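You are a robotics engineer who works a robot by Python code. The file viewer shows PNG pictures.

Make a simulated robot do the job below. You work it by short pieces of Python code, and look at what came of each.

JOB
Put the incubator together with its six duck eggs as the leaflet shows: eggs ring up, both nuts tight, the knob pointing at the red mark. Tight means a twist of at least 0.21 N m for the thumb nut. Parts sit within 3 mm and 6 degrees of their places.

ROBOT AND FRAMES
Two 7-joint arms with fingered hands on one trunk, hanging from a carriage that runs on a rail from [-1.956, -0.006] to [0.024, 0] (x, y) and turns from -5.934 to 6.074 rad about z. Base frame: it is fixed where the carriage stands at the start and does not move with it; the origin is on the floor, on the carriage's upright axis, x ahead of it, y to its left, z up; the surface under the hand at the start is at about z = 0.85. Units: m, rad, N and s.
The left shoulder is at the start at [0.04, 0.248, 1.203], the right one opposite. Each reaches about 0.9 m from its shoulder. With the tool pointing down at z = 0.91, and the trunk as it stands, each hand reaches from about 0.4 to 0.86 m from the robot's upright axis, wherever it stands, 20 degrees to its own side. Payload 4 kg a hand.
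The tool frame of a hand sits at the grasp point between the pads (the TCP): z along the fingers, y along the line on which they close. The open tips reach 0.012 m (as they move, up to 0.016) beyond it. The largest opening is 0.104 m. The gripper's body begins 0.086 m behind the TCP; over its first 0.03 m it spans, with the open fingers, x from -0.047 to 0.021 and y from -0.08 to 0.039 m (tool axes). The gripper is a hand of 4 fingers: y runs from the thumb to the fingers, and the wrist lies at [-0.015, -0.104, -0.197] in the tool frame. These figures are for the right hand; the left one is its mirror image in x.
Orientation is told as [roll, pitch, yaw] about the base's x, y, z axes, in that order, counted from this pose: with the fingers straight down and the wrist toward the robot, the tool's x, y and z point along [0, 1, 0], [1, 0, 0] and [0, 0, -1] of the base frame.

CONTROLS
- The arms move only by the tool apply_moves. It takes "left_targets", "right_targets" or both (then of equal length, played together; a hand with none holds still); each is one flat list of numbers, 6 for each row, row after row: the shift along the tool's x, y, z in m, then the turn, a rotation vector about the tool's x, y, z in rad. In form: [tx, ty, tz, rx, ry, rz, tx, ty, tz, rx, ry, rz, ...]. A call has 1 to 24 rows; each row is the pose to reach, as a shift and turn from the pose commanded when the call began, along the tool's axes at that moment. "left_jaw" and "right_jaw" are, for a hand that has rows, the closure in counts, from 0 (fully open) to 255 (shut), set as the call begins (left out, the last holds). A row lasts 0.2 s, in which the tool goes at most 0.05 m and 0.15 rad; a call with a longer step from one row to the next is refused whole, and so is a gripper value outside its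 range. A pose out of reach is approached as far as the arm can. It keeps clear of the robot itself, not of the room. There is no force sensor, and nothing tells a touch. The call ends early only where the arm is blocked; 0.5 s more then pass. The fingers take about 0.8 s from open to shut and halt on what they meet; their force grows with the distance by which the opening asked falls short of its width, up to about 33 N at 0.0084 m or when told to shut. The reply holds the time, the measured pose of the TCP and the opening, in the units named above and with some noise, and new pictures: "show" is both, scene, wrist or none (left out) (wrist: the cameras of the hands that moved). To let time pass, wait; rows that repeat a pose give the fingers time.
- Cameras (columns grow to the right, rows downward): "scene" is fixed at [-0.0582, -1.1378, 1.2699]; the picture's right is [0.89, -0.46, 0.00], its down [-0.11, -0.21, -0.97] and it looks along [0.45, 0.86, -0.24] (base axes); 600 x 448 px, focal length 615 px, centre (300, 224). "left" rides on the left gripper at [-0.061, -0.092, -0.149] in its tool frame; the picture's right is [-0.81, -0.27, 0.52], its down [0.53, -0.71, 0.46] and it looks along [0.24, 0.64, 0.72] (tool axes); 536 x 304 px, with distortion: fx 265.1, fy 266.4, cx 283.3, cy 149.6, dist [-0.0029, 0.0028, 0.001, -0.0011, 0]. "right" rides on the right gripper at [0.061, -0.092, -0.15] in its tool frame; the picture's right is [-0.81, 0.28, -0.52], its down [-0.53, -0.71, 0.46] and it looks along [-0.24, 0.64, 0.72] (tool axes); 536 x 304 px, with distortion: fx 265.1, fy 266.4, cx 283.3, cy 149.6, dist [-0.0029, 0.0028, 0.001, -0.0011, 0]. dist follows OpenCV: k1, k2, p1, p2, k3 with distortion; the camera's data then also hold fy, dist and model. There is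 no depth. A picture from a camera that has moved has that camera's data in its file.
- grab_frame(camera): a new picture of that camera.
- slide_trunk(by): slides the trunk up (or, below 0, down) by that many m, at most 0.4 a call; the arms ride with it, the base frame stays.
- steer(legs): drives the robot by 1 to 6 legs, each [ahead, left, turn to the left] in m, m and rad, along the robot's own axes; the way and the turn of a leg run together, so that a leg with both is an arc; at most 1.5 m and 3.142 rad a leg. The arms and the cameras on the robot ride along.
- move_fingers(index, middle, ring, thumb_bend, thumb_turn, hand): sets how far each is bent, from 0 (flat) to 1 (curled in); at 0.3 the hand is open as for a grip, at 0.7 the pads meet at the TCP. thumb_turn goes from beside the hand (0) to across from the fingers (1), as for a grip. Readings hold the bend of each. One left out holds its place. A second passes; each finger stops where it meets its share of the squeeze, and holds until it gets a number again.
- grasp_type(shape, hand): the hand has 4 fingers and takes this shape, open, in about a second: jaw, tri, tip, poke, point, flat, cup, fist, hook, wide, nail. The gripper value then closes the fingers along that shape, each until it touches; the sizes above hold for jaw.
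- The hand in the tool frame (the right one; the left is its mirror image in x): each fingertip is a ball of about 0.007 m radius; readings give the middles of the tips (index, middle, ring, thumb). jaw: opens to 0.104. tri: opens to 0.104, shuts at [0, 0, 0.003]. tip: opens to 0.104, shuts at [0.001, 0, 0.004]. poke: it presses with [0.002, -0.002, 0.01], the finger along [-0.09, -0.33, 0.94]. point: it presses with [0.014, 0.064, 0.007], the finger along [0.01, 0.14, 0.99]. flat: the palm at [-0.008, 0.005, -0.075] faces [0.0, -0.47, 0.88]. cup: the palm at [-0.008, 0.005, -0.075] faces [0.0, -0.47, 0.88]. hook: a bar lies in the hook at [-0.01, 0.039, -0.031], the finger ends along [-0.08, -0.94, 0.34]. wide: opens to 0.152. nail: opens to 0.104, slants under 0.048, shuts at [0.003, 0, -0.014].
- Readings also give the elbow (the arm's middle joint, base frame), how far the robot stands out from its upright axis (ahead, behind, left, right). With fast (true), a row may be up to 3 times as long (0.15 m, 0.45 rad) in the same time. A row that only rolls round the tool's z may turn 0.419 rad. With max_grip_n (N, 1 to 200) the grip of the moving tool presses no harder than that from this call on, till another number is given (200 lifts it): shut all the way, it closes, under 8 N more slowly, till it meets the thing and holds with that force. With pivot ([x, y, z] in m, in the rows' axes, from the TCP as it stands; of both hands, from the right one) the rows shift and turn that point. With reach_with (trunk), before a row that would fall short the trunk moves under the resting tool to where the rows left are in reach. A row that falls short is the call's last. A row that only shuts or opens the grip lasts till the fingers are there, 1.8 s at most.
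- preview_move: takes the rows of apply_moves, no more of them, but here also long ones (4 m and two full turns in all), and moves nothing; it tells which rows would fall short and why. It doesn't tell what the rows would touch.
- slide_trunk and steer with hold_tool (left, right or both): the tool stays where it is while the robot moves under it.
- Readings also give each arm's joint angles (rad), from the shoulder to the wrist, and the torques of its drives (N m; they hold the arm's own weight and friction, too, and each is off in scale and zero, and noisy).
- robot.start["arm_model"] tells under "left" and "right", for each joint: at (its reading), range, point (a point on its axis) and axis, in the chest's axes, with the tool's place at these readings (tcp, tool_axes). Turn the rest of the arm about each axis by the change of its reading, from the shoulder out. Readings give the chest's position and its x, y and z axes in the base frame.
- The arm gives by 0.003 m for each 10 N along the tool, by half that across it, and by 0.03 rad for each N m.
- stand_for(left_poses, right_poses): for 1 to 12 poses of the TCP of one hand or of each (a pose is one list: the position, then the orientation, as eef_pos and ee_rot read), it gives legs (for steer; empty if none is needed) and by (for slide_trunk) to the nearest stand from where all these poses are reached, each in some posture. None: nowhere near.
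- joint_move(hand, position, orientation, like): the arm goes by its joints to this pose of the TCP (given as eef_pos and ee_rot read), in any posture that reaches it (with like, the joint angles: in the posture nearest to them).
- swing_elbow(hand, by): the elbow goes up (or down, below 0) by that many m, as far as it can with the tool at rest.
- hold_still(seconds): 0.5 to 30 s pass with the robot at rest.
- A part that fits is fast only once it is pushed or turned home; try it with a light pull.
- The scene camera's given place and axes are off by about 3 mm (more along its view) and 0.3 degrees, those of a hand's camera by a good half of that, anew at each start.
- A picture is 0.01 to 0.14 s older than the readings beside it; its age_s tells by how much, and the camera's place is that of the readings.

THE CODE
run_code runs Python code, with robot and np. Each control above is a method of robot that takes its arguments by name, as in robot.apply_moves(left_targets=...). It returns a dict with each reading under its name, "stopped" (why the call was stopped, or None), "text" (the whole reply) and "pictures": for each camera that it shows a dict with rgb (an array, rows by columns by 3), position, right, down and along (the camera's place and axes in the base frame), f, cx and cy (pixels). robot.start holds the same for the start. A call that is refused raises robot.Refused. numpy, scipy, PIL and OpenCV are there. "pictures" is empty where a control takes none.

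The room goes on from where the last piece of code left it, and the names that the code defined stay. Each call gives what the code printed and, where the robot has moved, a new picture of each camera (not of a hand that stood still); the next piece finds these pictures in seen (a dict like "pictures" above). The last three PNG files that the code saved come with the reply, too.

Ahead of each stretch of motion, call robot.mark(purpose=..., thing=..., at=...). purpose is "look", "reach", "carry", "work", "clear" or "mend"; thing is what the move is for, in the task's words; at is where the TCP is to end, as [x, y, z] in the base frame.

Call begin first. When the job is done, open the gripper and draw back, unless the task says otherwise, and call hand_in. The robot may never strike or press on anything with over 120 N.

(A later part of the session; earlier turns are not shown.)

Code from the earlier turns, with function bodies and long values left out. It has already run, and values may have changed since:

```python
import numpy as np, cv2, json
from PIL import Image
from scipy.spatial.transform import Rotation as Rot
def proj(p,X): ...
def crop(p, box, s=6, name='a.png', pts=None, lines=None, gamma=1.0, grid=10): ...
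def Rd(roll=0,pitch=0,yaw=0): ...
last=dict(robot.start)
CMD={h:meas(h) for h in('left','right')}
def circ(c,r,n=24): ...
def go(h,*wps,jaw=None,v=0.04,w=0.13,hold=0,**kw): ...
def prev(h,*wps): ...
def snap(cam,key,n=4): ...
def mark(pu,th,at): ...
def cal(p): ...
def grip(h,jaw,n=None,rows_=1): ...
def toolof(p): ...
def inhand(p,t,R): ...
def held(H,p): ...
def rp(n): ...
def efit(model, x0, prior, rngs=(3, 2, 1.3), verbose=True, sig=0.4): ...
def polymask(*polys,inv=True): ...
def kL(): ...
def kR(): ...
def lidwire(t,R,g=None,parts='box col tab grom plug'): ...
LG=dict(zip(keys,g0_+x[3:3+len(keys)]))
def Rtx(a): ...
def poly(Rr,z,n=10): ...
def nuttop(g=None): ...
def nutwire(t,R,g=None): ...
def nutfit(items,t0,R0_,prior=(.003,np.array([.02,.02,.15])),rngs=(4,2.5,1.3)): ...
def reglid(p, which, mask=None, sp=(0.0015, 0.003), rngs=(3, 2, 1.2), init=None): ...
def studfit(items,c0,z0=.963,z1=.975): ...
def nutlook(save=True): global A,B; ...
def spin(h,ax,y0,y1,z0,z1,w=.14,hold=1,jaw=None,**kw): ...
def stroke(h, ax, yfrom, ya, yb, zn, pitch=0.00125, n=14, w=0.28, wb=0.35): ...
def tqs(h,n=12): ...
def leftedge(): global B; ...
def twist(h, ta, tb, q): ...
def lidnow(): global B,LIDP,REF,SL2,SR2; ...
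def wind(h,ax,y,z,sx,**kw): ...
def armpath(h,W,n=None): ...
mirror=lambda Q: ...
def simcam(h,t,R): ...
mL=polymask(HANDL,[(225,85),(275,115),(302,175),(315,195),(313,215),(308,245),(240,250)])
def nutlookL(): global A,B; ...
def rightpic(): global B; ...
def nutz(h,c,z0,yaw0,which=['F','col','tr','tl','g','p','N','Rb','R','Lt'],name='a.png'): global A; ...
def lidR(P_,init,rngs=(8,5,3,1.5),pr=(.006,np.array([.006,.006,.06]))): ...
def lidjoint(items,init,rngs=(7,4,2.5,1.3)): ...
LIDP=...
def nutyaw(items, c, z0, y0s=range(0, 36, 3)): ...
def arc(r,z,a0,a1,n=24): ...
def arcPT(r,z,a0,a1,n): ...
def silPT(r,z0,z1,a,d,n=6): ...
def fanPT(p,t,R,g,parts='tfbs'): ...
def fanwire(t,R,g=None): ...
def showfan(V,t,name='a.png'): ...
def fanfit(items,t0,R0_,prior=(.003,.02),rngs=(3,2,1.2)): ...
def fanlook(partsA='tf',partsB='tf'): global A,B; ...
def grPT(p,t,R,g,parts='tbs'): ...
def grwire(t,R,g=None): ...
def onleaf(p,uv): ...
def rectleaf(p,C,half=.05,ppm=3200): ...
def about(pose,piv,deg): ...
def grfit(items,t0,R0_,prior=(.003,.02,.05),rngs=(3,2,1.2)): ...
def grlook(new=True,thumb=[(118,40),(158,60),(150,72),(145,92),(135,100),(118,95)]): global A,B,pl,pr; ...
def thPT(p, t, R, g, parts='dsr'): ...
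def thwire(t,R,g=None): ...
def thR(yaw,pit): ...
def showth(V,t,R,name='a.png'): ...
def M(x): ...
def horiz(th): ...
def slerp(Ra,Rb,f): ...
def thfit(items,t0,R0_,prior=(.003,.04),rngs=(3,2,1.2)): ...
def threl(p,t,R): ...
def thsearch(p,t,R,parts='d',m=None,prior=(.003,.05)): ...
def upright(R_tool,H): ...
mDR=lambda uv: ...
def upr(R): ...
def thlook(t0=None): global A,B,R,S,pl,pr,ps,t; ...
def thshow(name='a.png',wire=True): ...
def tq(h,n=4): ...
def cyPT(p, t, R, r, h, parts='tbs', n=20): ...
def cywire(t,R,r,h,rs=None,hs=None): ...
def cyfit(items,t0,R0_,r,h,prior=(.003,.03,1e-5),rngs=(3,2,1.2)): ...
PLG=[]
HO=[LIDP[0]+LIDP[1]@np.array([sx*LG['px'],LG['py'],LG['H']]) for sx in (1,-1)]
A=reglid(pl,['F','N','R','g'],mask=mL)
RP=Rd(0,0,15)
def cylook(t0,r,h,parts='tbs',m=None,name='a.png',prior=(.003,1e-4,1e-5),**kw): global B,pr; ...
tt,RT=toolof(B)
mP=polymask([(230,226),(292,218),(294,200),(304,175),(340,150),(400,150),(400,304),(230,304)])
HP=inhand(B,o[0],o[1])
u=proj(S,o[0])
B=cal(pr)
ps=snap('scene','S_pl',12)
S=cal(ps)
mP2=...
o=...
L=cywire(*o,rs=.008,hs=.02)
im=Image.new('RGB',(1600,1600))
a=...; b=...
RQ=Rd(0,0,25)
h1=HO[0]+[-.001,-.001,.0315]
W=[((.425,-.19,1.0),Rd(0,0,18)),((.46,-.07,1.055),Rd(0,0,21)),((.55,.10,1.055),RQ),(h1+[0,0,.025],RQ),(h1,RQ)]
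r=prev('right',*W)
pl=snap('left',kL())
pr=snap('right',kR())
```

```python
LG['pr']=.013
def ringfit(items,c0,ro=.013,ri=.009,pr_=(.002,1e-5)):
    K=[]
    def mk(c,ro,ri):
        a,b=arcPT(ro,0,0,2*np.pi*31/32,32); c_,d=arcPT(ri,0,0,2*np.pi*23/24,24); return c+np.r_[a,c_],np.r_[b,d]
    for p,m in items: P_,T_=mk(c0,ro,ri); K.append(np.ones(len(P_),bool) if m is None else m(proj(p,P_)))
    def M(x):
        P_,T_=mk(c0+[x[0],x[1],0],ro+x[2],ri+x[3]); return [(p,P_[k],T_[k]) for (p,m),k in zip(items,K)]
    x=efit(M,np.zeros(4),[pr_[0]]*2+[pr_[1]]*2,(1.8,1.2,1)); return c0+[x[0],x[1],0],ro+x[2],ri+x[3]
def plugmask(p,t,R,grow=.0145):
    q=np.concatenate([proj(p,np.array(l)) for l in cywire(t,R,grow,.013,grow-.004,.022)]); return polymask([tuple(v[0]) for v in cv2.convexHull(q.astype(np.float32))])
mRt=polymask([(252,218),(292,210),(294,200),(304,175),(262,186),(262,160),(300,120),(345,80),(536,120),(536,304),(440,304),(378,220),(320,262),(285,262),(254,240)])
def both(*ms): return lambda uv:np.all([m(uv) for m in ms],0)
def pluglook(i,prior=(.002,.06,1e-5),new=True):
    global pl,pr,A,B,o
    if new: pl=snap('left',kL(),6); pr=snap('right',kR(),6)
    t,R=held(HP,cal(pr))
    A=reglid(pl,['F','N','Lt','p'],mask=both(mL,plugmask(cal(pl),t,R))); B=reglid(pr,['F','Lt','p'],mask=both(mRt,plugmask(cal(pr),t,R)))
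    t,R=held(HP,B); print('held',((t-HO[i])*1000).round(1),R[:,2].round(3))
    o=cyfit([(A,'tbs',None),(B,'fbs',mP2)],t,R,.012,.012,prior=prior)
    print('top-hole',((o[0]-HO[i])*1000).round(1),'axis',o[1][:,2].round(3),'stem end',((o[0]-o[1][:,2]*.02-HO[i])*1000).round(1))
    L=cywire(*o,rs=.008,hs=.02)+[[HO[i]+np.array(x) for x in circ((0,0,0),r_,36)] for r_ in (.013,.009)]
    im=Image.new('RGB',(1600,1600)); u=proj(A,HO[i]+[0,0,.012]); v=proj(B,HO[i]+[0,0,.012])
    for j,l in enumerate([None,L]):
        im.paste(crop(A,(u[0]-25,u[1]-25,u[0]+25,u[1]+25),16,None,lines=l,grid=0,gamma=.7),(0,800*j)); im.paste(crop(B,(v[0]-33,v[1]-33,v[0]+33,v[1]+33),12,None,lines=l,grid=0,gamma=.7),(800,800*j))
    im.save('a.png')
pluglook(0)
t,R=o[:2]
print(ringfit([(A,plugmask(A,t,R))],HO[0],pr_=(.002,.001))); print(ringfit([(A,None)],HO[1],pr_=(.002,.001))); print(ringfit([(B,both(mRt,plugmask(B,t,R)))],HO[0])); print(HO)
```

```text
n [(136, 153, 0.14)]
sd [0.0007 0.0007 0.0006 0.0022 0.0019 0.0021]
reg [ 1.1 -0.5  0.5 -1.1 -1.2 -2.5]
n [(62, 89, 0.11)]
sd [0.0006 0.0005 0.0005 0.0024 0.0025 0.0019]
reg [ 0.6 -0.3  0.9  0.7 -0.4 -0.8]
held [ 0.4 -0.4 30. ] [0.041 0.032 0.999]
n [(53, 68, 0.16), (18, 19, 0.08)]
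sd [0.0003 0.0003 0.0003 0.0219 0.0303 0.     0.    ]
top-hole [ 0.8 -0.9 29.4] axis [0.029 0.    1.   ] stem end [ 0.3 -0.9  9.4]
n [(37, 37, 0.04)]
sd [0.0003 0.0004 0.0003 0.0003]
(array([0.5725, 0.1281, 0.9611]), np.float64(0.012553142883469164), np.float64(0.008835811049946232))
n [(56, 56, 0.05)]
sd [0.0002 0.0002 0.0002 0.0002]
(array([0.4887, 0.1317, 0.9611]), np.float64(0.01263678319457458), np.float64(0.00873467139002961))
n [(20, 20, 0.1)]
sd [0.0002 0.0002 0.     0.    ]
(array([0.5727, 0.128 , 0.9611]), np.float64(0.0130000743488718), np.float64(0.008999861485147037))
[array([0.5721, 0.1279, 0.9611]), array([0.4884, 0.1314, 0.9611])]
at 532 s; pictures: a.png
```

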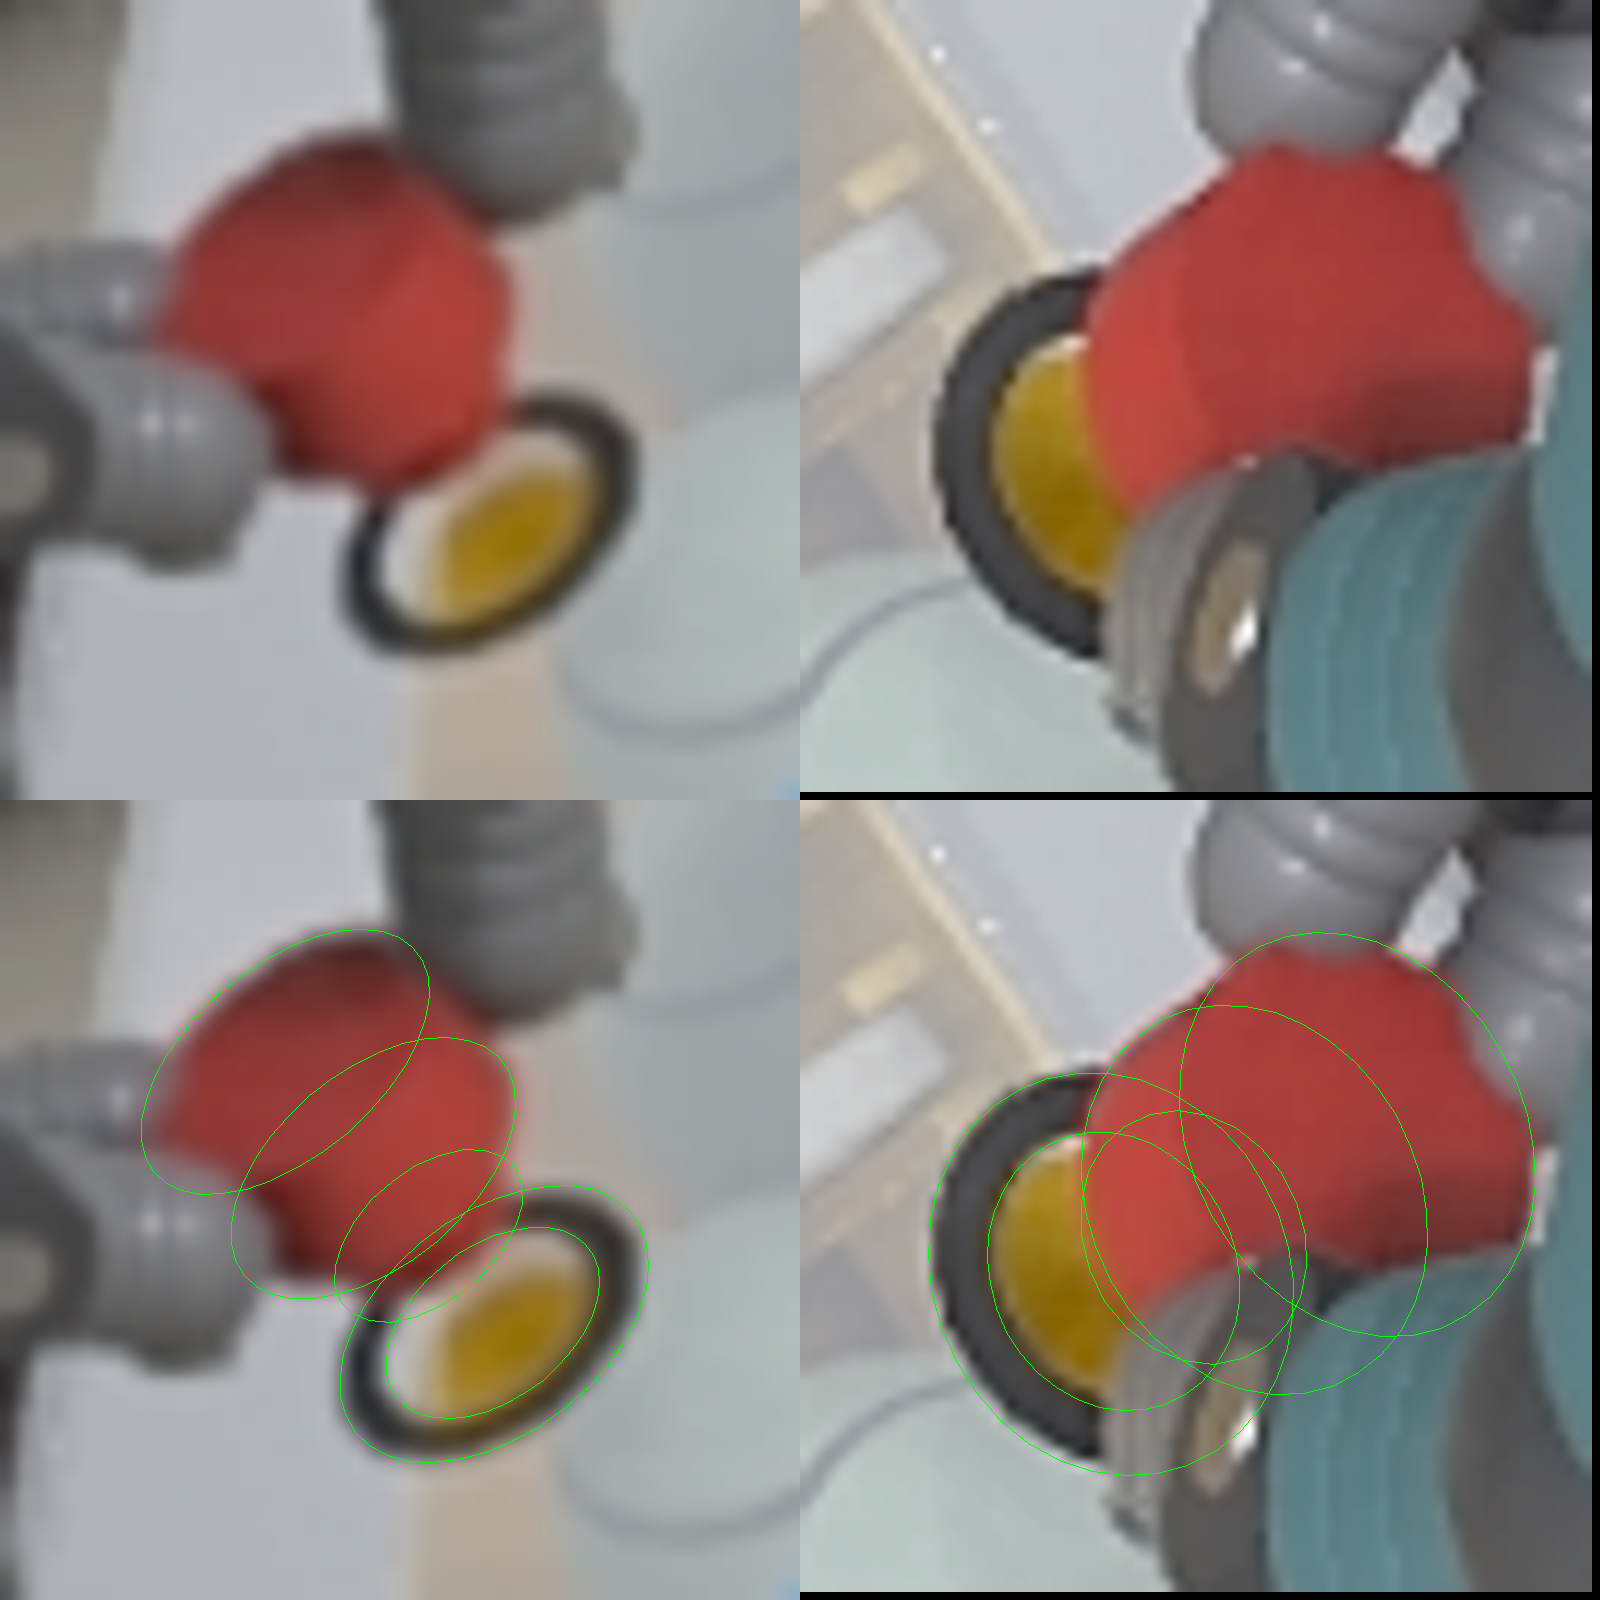

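```python
LG['pr']=.0127; HO=[np.array([.5726,.128,.9611]),np.array([.4887,.1317,.9611])]
tfree=tq('right'); t1=CMD['right'][0]+[.0001,.0007,0]
go('right',(t1-[0,0,.004],None),(t1-[0,0,.0155],None),v=.0025,hold=1)
twist('right',tq('right'),tfree,last['right_joint angles']); print(last['right_fingertips'])
pluglook(0)
```

```text
right t=534.2 pos [0.571  0.126  0.9782] rpy [ 0.1  0.  25. ] err mm [-0.2 -1.6  1.1] deg [ 0.1  0.  -0. ] w 0.0153 q [1.63, 0.13, -1.73, 1.46, 1.08, -1.05, 1.07]
wrench by the hand [-0.76 -0.51 -0.23 -0.06 -0.03  0.05] sd [0.58 0.54 0.71 0.08 0.07 0.06]
[[0.0084, 0.0153, 0.004], [-0.0093, 0.0142, 0.0042], [-0.0249, -0.004, -0.065], [0.0012, -0.0176, 0.0029]]
n [(124, 137, 0.13)]
sd [0.0007 0.0007 0.0006 0.0022 0.0019 0.0021]
reg [ 1.2 -0.6  0.6 -1.2 -1.5 -2. ]
n [(50, 77, 0.08)]
sd [0.0006 0.0005 0.0005 0.0024 0.0025 0.0021]
reg [ 0.1  0.8 -0.6  0.3 -0.8 -1.4]
held [-0.7  0.  15.3] [0.041 0.031 0.999]
n [(48, 68, 0.43), (17, 19, 0.24)]
sd [0.0004 0.0004 0.0005 0.0348 0.0407 0.     0.    ]
top-hole [-1.8  1.4 14.4] axis [0.007 0.064 0.998] stem end [-2.   0.1 -5.6]
at 534 s; pictures: scene, right, a.png
```

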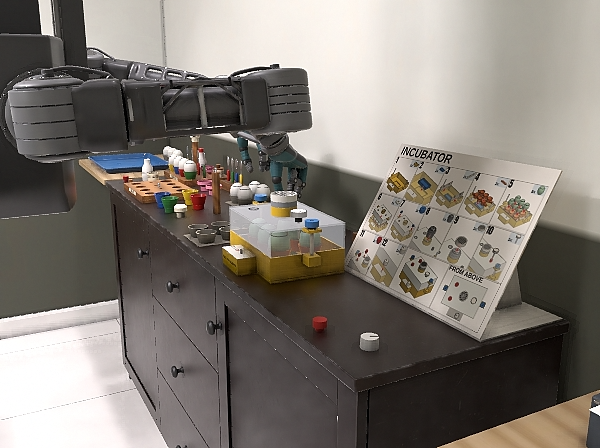

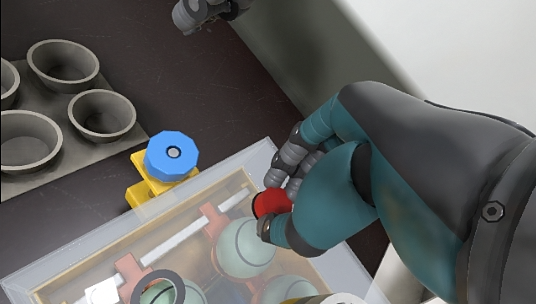

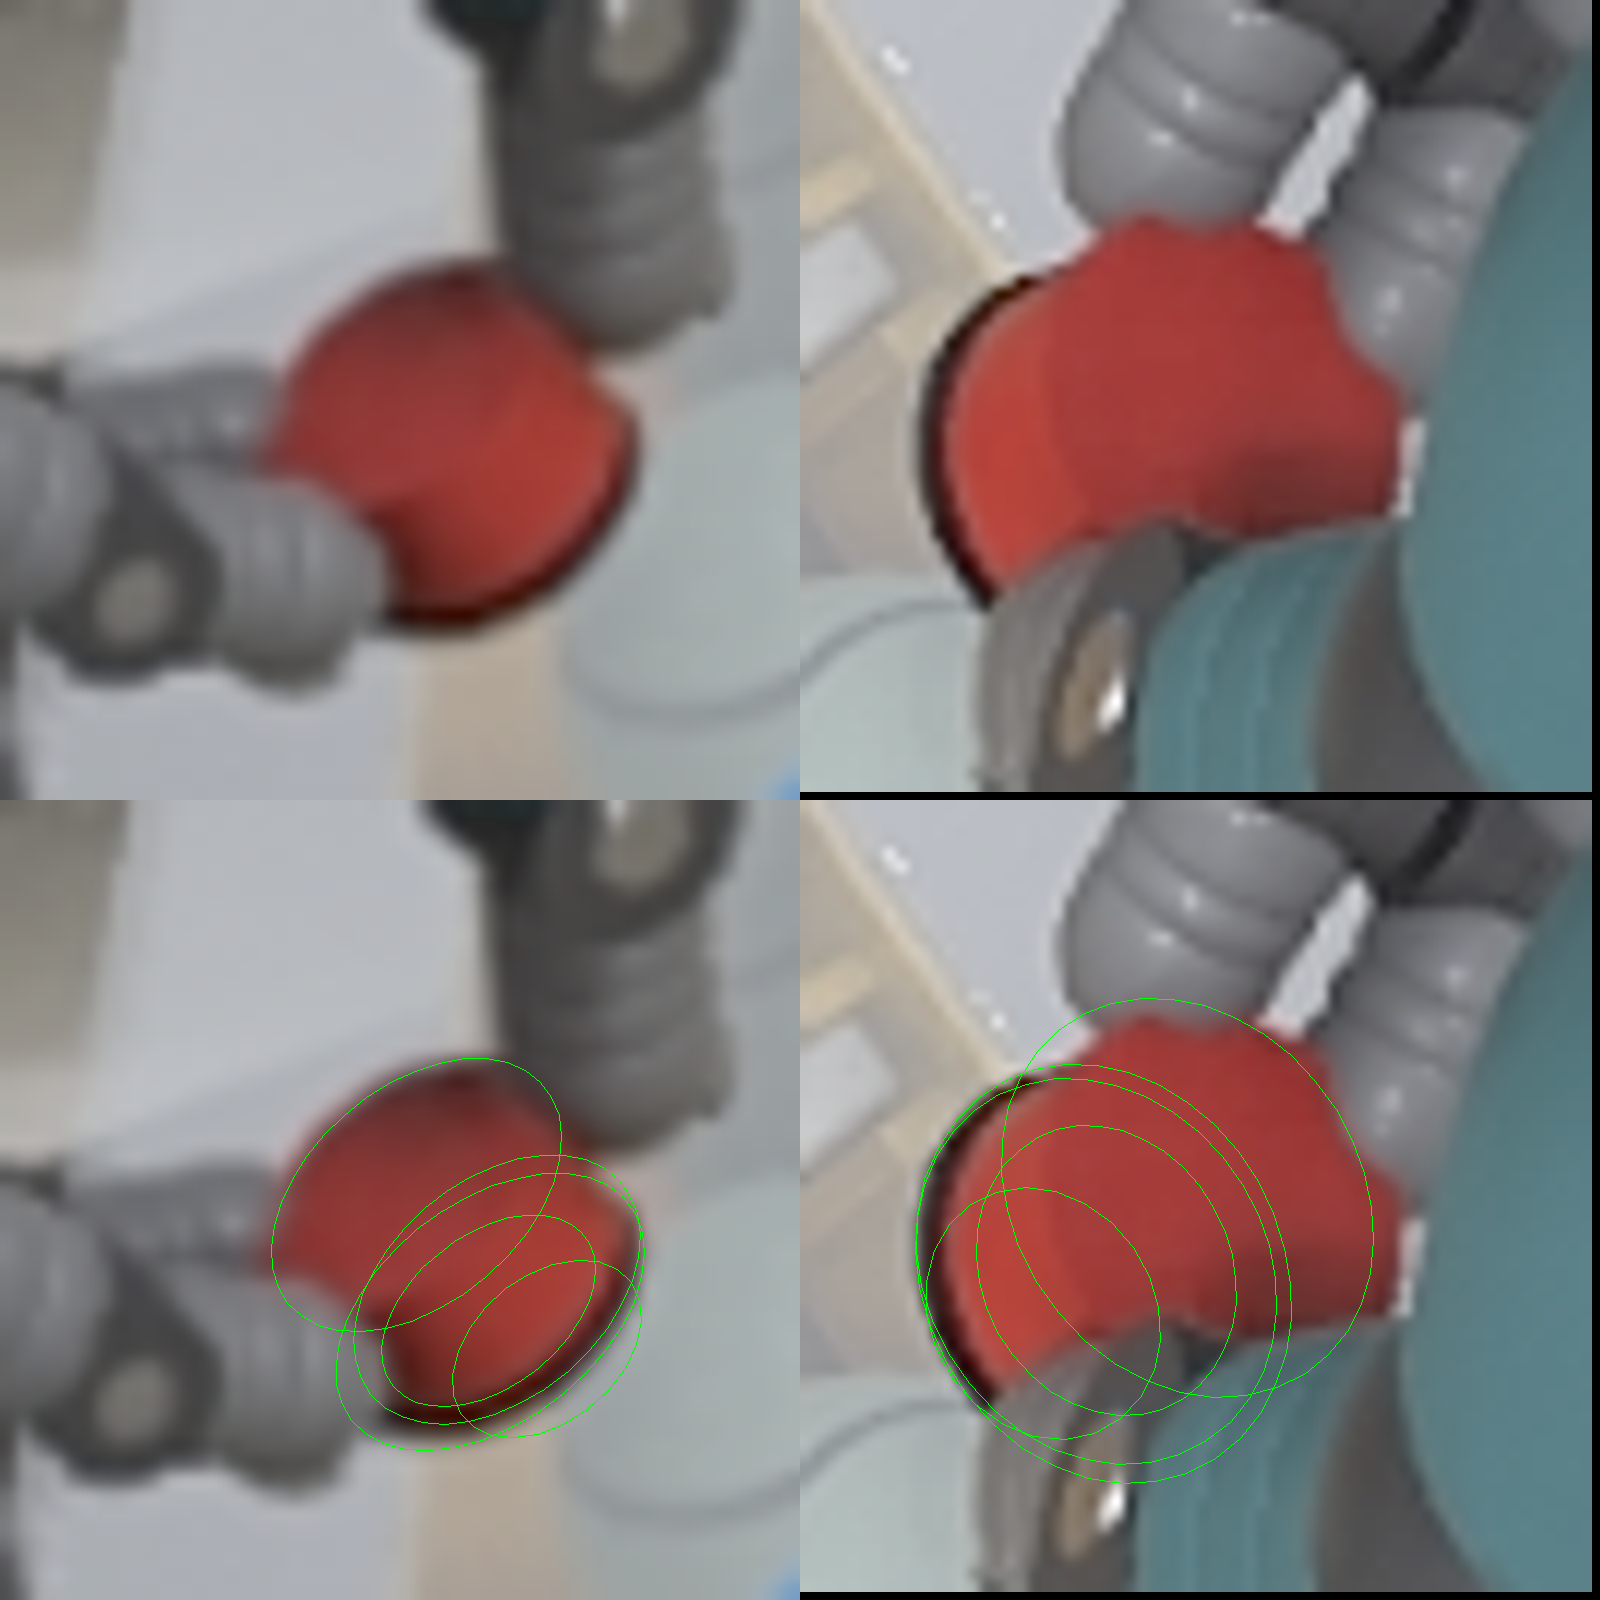

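```python
tfree=tq('right'); z0=CMD['right'][0].copy()
mark('work','plug',z0-[0,0,.003])
go('right',(z0+[0,0,-.011],None),v=.002,hold=1)
twist('right',tq('right'),tfree,last['right_joint angles']); print(last['right_fingertips'])
mTop=lambda uv:np.ones(len(uv),bool)
def pluglook2(i,parts='t'):
    global pl,pr,A,B,o
    pl=snap('left',kL(),6); pr=snap('right',kR(),6)
    t,R=held(HP,cal(pr))
    A=reglid(pl,['F','N','Lt','p'],mask=both(mL,plugmask(cal(pl),t,R))); B=reglid(pr,['F','Lt','p'],mask=both(mRt,plugmask(cal(pr),t,R)))
    t,R=held(HP,B); print('held',((t-HO[i])*1000).round(1),R[:,2].round(3))
    o=cyfit([(A,'t',None),(B,'t',mP2)],t,np.eye(3),.012,.012,prior=(.002,.02,1e-5))
    print('top-hole',((o[0]-HO[i])*1000).round(1),'axis',o[1][:,2].round(3))
    L=cywire(*o)+[[HO[i]+np.array(x) for x in circ((0,0,0),r_,36)] for r_ in (.0127,)]
    im=Image.new('RGB',(1600,1600)); u=proj(A,HO[i]+[0,0,.012]); v=proj(B,HO[i]+[0,0,.012])
    for j,l in enumerate([None,L]):
        im.paste(crop(A,(u[0]-25,u[1]-25,u[0]+25,u[1]+25),16,None,lines=l,grid=0,gamma=.7),(0,800*j)); im.paste(crop(B,(v[0]-33,v[1]-33,v[0]+33,v[1]+33),12,None,lines=l,grid=0,gamma=.7),(800,800*j))
    im.save('a.png')
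pluglook2(0)
```

```text
right t=535.9 pos [0.5722 0.1287 0.9741] rpy [-0.1 -0.5 24.9] err mm [1.  1.1 8. ] deg [ 0.2 -0.5 -0.1] w 0.0153 q [1.62, 0.13, -1.73, 1.46, 1.07, -1.05, 1.08]
wrench by the hand [  1.73   1.6  -11.63   0.01   0.03  -0.05] sd [0.59 0.54 0.72 0.08 0.07 0.06]
[[0.0082, 0.0146, 0.0047], [-0.0092, 0.0134, 0.0045], [-0.0249, -0.004, -0.065], [-0.0007, -0.0167, 0.0027]]
n [(119, 138, 0.19)]
sd [0.0007 0.0007 0.0006 0.0023 0.002  0.0022]
reg [ 1.7 -0.3  1.2 -2.3 -2.5 -1.8]
n [(50, 77, 0.11)]
sd [0.0006 0.0004 0.0005 0.0024 0.0025 0.0021]
reg [ 0.7  0.4 -1.6  0.5 -0.2 -2. ]
held [-0.1  1.  11.8] [0.034 0.027 0.999]
n [(35, 40, 0.18), (13, 15, 0.14)]
sd [0.0003 0.0004 0.0005 0.0161 0.0169 0.     0.    ]
top-hole [ 0.2 -0.  11.8] axis [ 0.007 -0.005  1.   ]
at 536 s; pictures: scene, right, a.png
```

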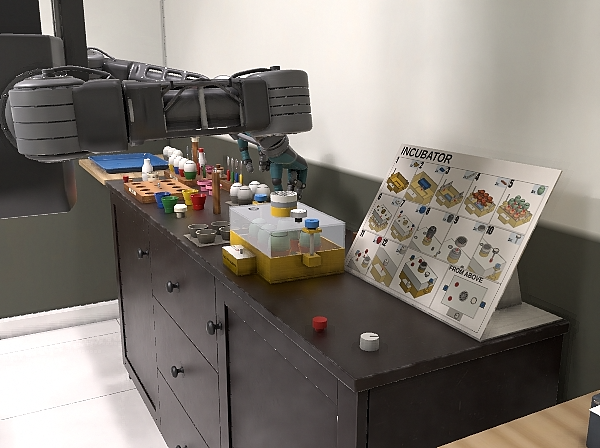

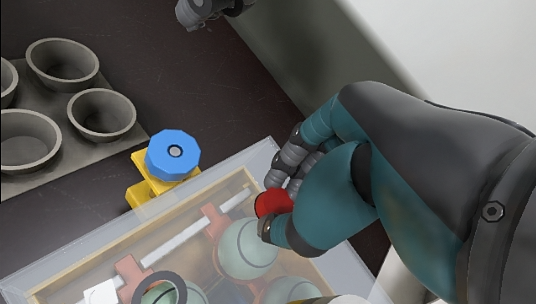

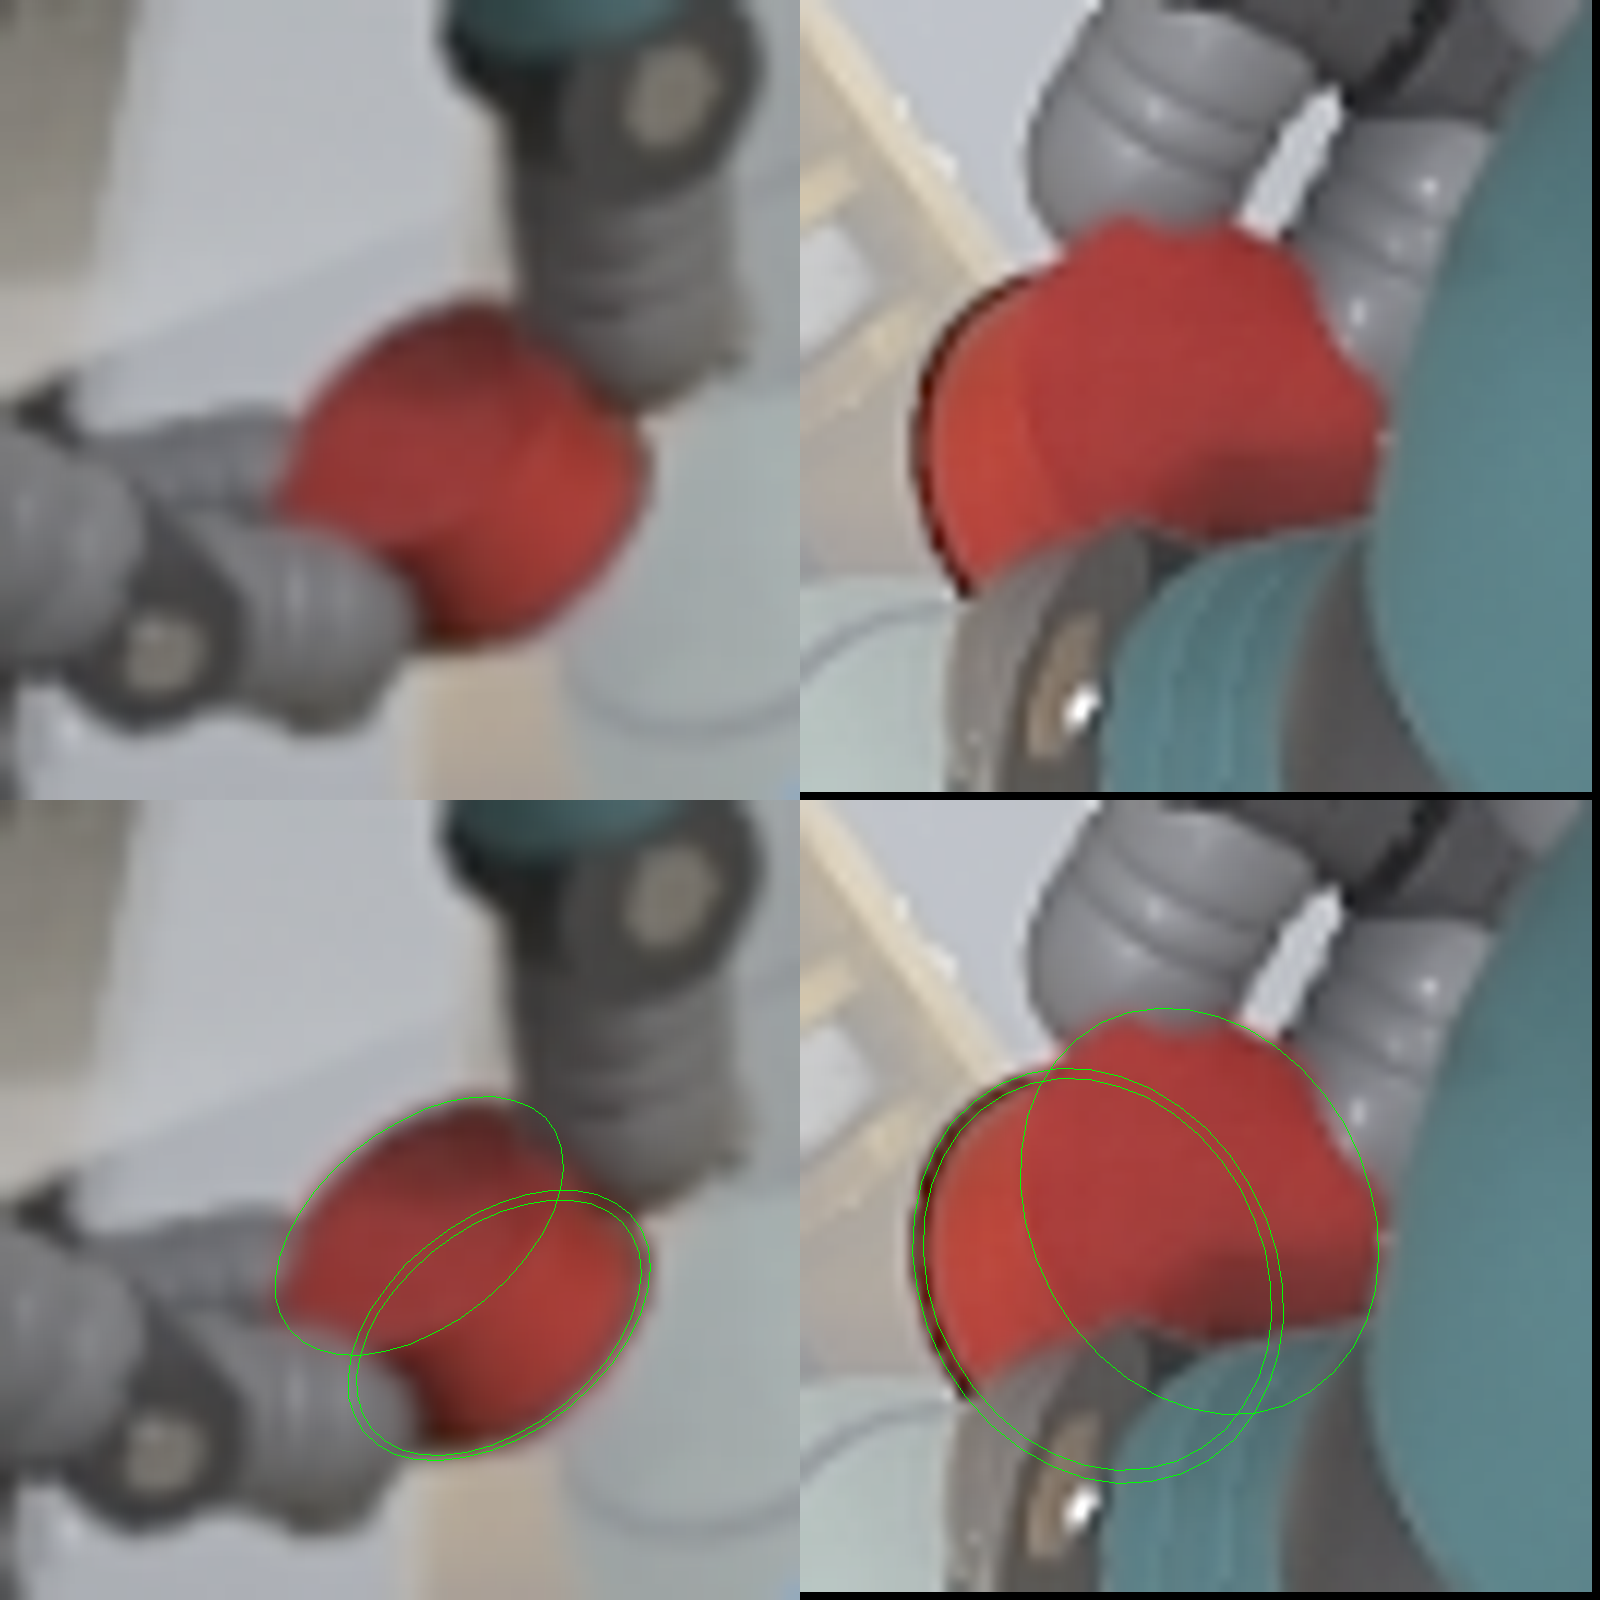

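```python
go('right',(z0+[0,0,-.0005],None),v=.003,hold=2)
twist('right',tq('right'),tfree,last['right_joint angles']); print(last['right_fingertips'])
pluglook2(0)
```

```text
right t=537.4 pos [0.5709 0.1278 0.9763] rpy [-0.  -0.2 25.1] err mm [-0.3  0.2 -0.3] deg [ 0.1 -0.2  0.1] w 0.0144 q [1.64, 0.13, -1.74, 1.46, 1.09, -1.04, 1.08]
wrench by the hand [-1.86 -2.2   3.68  0.03  0.02 -0.1 ] sd [0.59 0.54 0.72 0.08 0.07 0.06]
[[0.0085, 0.0155, 0.0046], [-0.0089, 0.0146, 0.0047], [-0.0249, -0.004, -0.065], [0.0005, -0.0161, 0.0031]]
n [(121, 138, 0.16)]
sd [0.0007 0.0007 0.0006 0.0022 0.002  0.0022]
reg [ 1.6 -0.1  0.9 -2.1 -2.1 -1.9]
n [(50, 77, 0.08)]
sd [0.0006 0.0004 0.0005 0.0024 0.0025 0.0021]
reg [ 0.5  0.3 -1.5  0.6 -0.4 -1.5]
held [-0.9  0.3 13. ] [0.041 0.032 0.999]
n [(32, 40, 0.17), (14, 15, 0.18)]
sd [0.0004 0.0003 0.0004 0.016  0.0172 0.     0.    ]
top-hole [ 0.   0.1 12. ] axis [ 0.006 -0.006  1.   ]
at 537 s; pictures: scene, a.png
```

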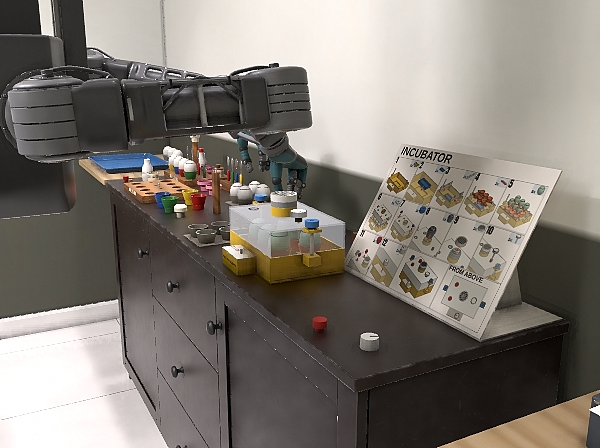

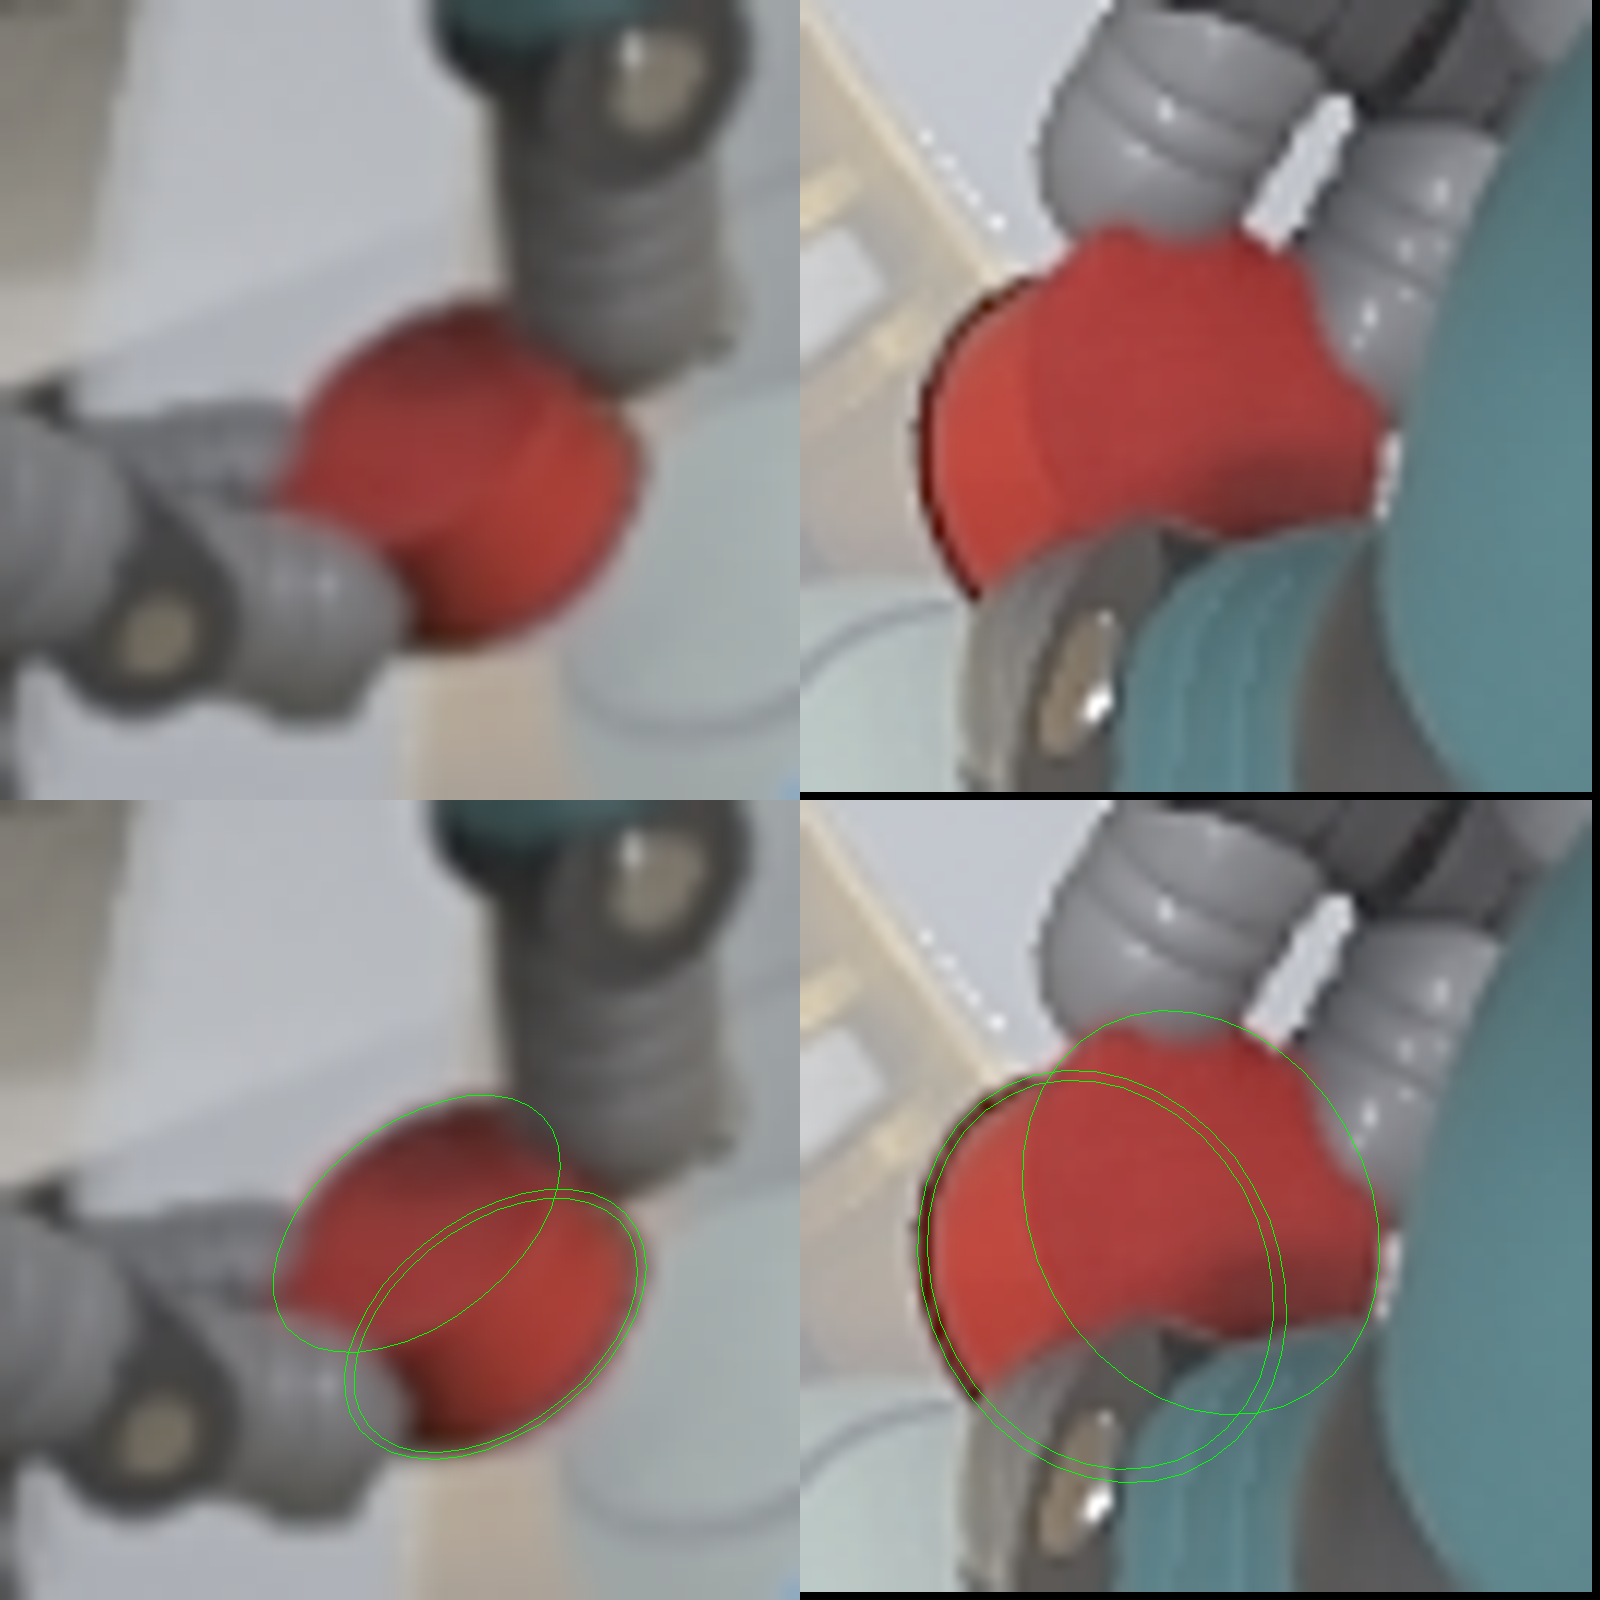

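```python
mark('clear','plug',z0+[0,0,.06])
grip('right',160)
P2=PLG[1][0]
go('right',(z0+[0,0,.03],RQ),((.555,.105,1.055),RQ),quiet=True,v=.04)
mark('reach','plug',(P2[0],P2[1],.871))
go('right',((.46,-.07,1.05),Rd(0,0,20)),((.42,-.25,.98),RP),((P2[0],P2[1]-.001,.925),RP),((P2[0]-.0003,P2[1]-.0012,.90),RP),hold=2)
mP3=polymask([(250,228),(292,222),(294,200),(304,175),(340,150),(400,150),(400,304),(250,304)])
o=cylook(P2,.012,.012,m=mP3)
pl=snap('left',kL(),6); A=reglid(pl,['F','N','Lt','p'],mask=both(mL,plugmask(cal(pl),HO[0]+[0,0,.012],np.eye(3))))
q=cyfit([(A,'tbs',None)],HO[0]+[0,0,.012],np.eye(3),.012,.012,prior=(.001,.02,1e-5)); print((q[0]-HO[0])*1000,q[1][:,2])
u=proj(A,HO[0]); crop(A,(u[0]-30,u[1]-30,u[0]+30,u[1]+30),12,'b.png',lines=cywire(HO[0]+[0,0,.012],np.eye(3),.012,.012),grid=0)
```

```text
right t=538.8 pos [0.571  0.1273 0.9768] rpy [-0.1 -0.1 25. ] err mm [-0.2 -0.3  0.2] deg [-0.  -0.1  0. ] w 0.0383 q [1.64, 0.13, -1.74, 1.46, 1.09, -1.05, 1.08]
tips [[0.0089, 0.0267, 0.0043], [-0.0092, 0.0274, 0.0035], [-0.0255, -0.0071, -0.0564], [-0.0001, -0.0288, 0.0029]] [0.55, 0.55, 0.95, 0.55, 1.0]
right t=543.4 pos [ 0.4144 -0.3129  0.8999] rpy [-0.1 -0.1 14.9] err mm [ 0.2 -2.2 -0.1] deg [-0.1 -0.1 -0.1] w 0.0382 q [1.49, 1.59, -1.88, 2.35, 0.83, -0.78, 0.78]
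n [(56, 56, 0.06)]
sd [0.0007 0.0002 0.0012 0.0001 0.0001 0.     0.    ]
part [ 0.4141 -0.3096  0.8694] tool [ 0.4155 -0.3123  0.8977] cmd [ 0.4142 -0.3107  0.9   ] in hand [ 3.1 -0.7 28.3]
n [(123, 138, 0.11)]
sd [0.0007 0.0007 0.0005 0.0022 0.0019 0.0021]
reg [ 1.4 -0.6  1.6 -0.6 -0.8 -0.5]
n [(68, 68, 0.2)]
sd [0.0004 0.0007 0.0006 0.0161 0.0173 0.     0.    ]
[-0.1522  0.2572 11.8294] [ 0.003  -0.0058  1.    ]
at 543 s; pictures: scene, right, a.png, b.png
```

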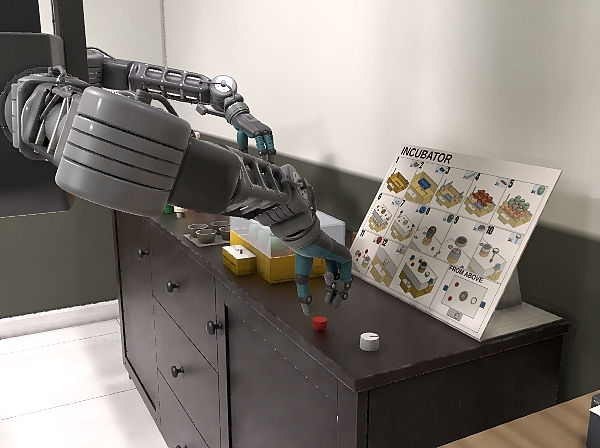

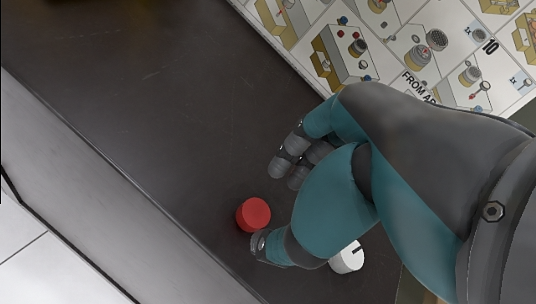

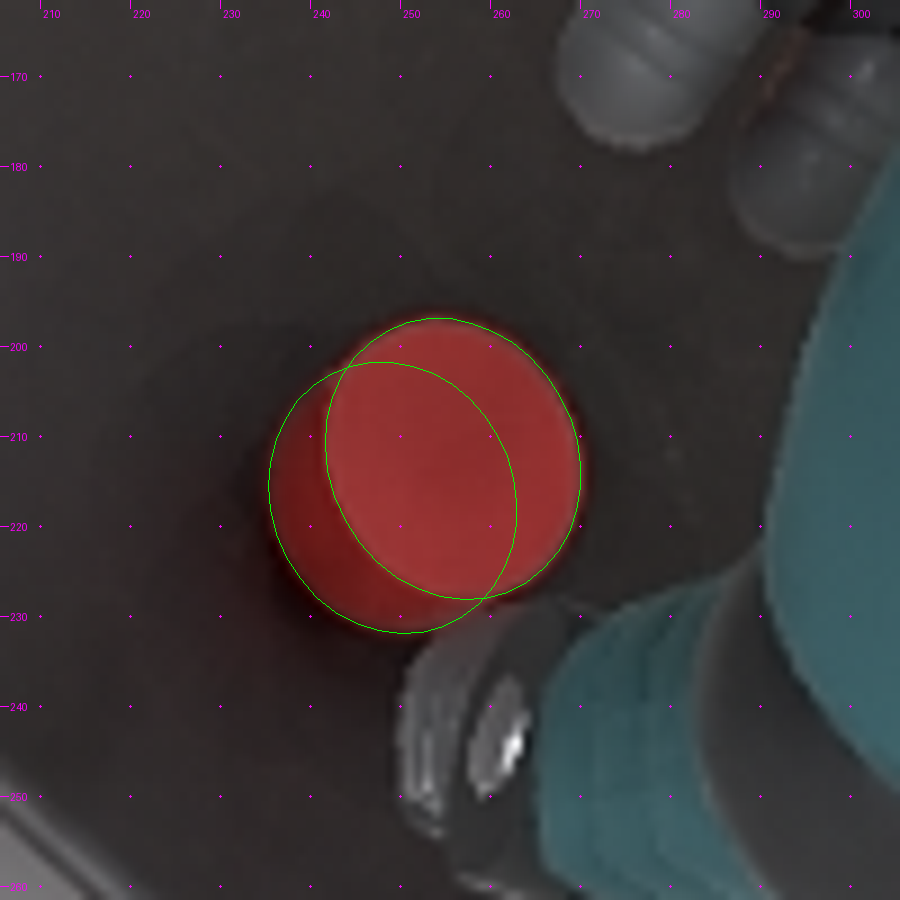

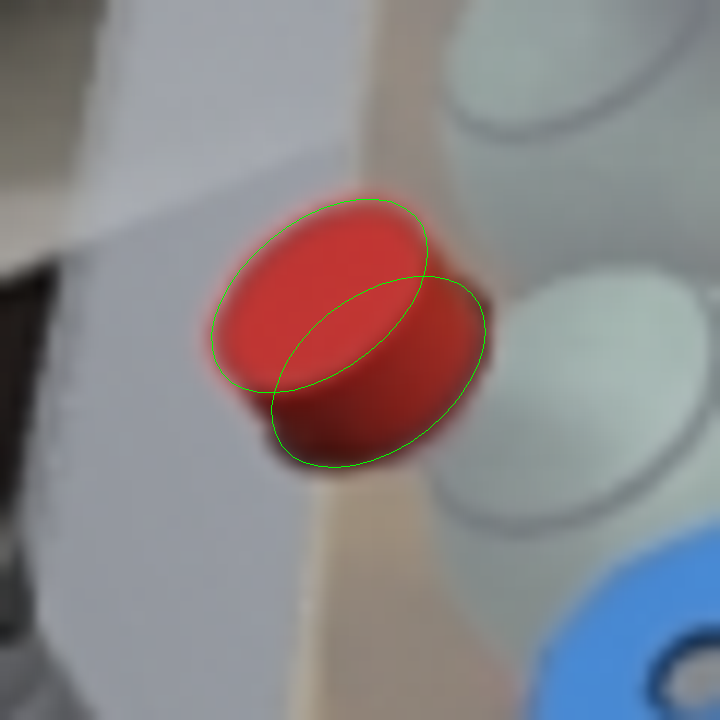

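```python
KP=[B]
go('right',((.4135,-.3098,.8705),RP),v=.01,hold=2)
o=cylook(o[0],.012,.012,m=None,prior=(.003,1e-4,1e-5)); KP.append(B)
```

```text
right t=544.7 pos [ 0.4136 -0.3084  0.8703] rpy [-0.1 -0.1 14.9] err mm [ 0.1  1.4 -0.2] deg [-0.1 -0.1 -0.1] w 0.0382 q [1.43, 1.55, -1.91, 2.32, 0.72, -0.73, 0.87]
n [(67, 68, 0.08)]
sd [0.0006 0.0002 0.001  0.0001 0.0001 0.     0.    ]
part [ 0.415  -0.3089  0.8694] tool [ 0.4158 -0.3089  0.8679] cmd [ 0.4135 -0.3098  0.8705] in hand [ 0.2 -0.7 -1.5]
at 545 s; pictures: scene, right, a.png
```

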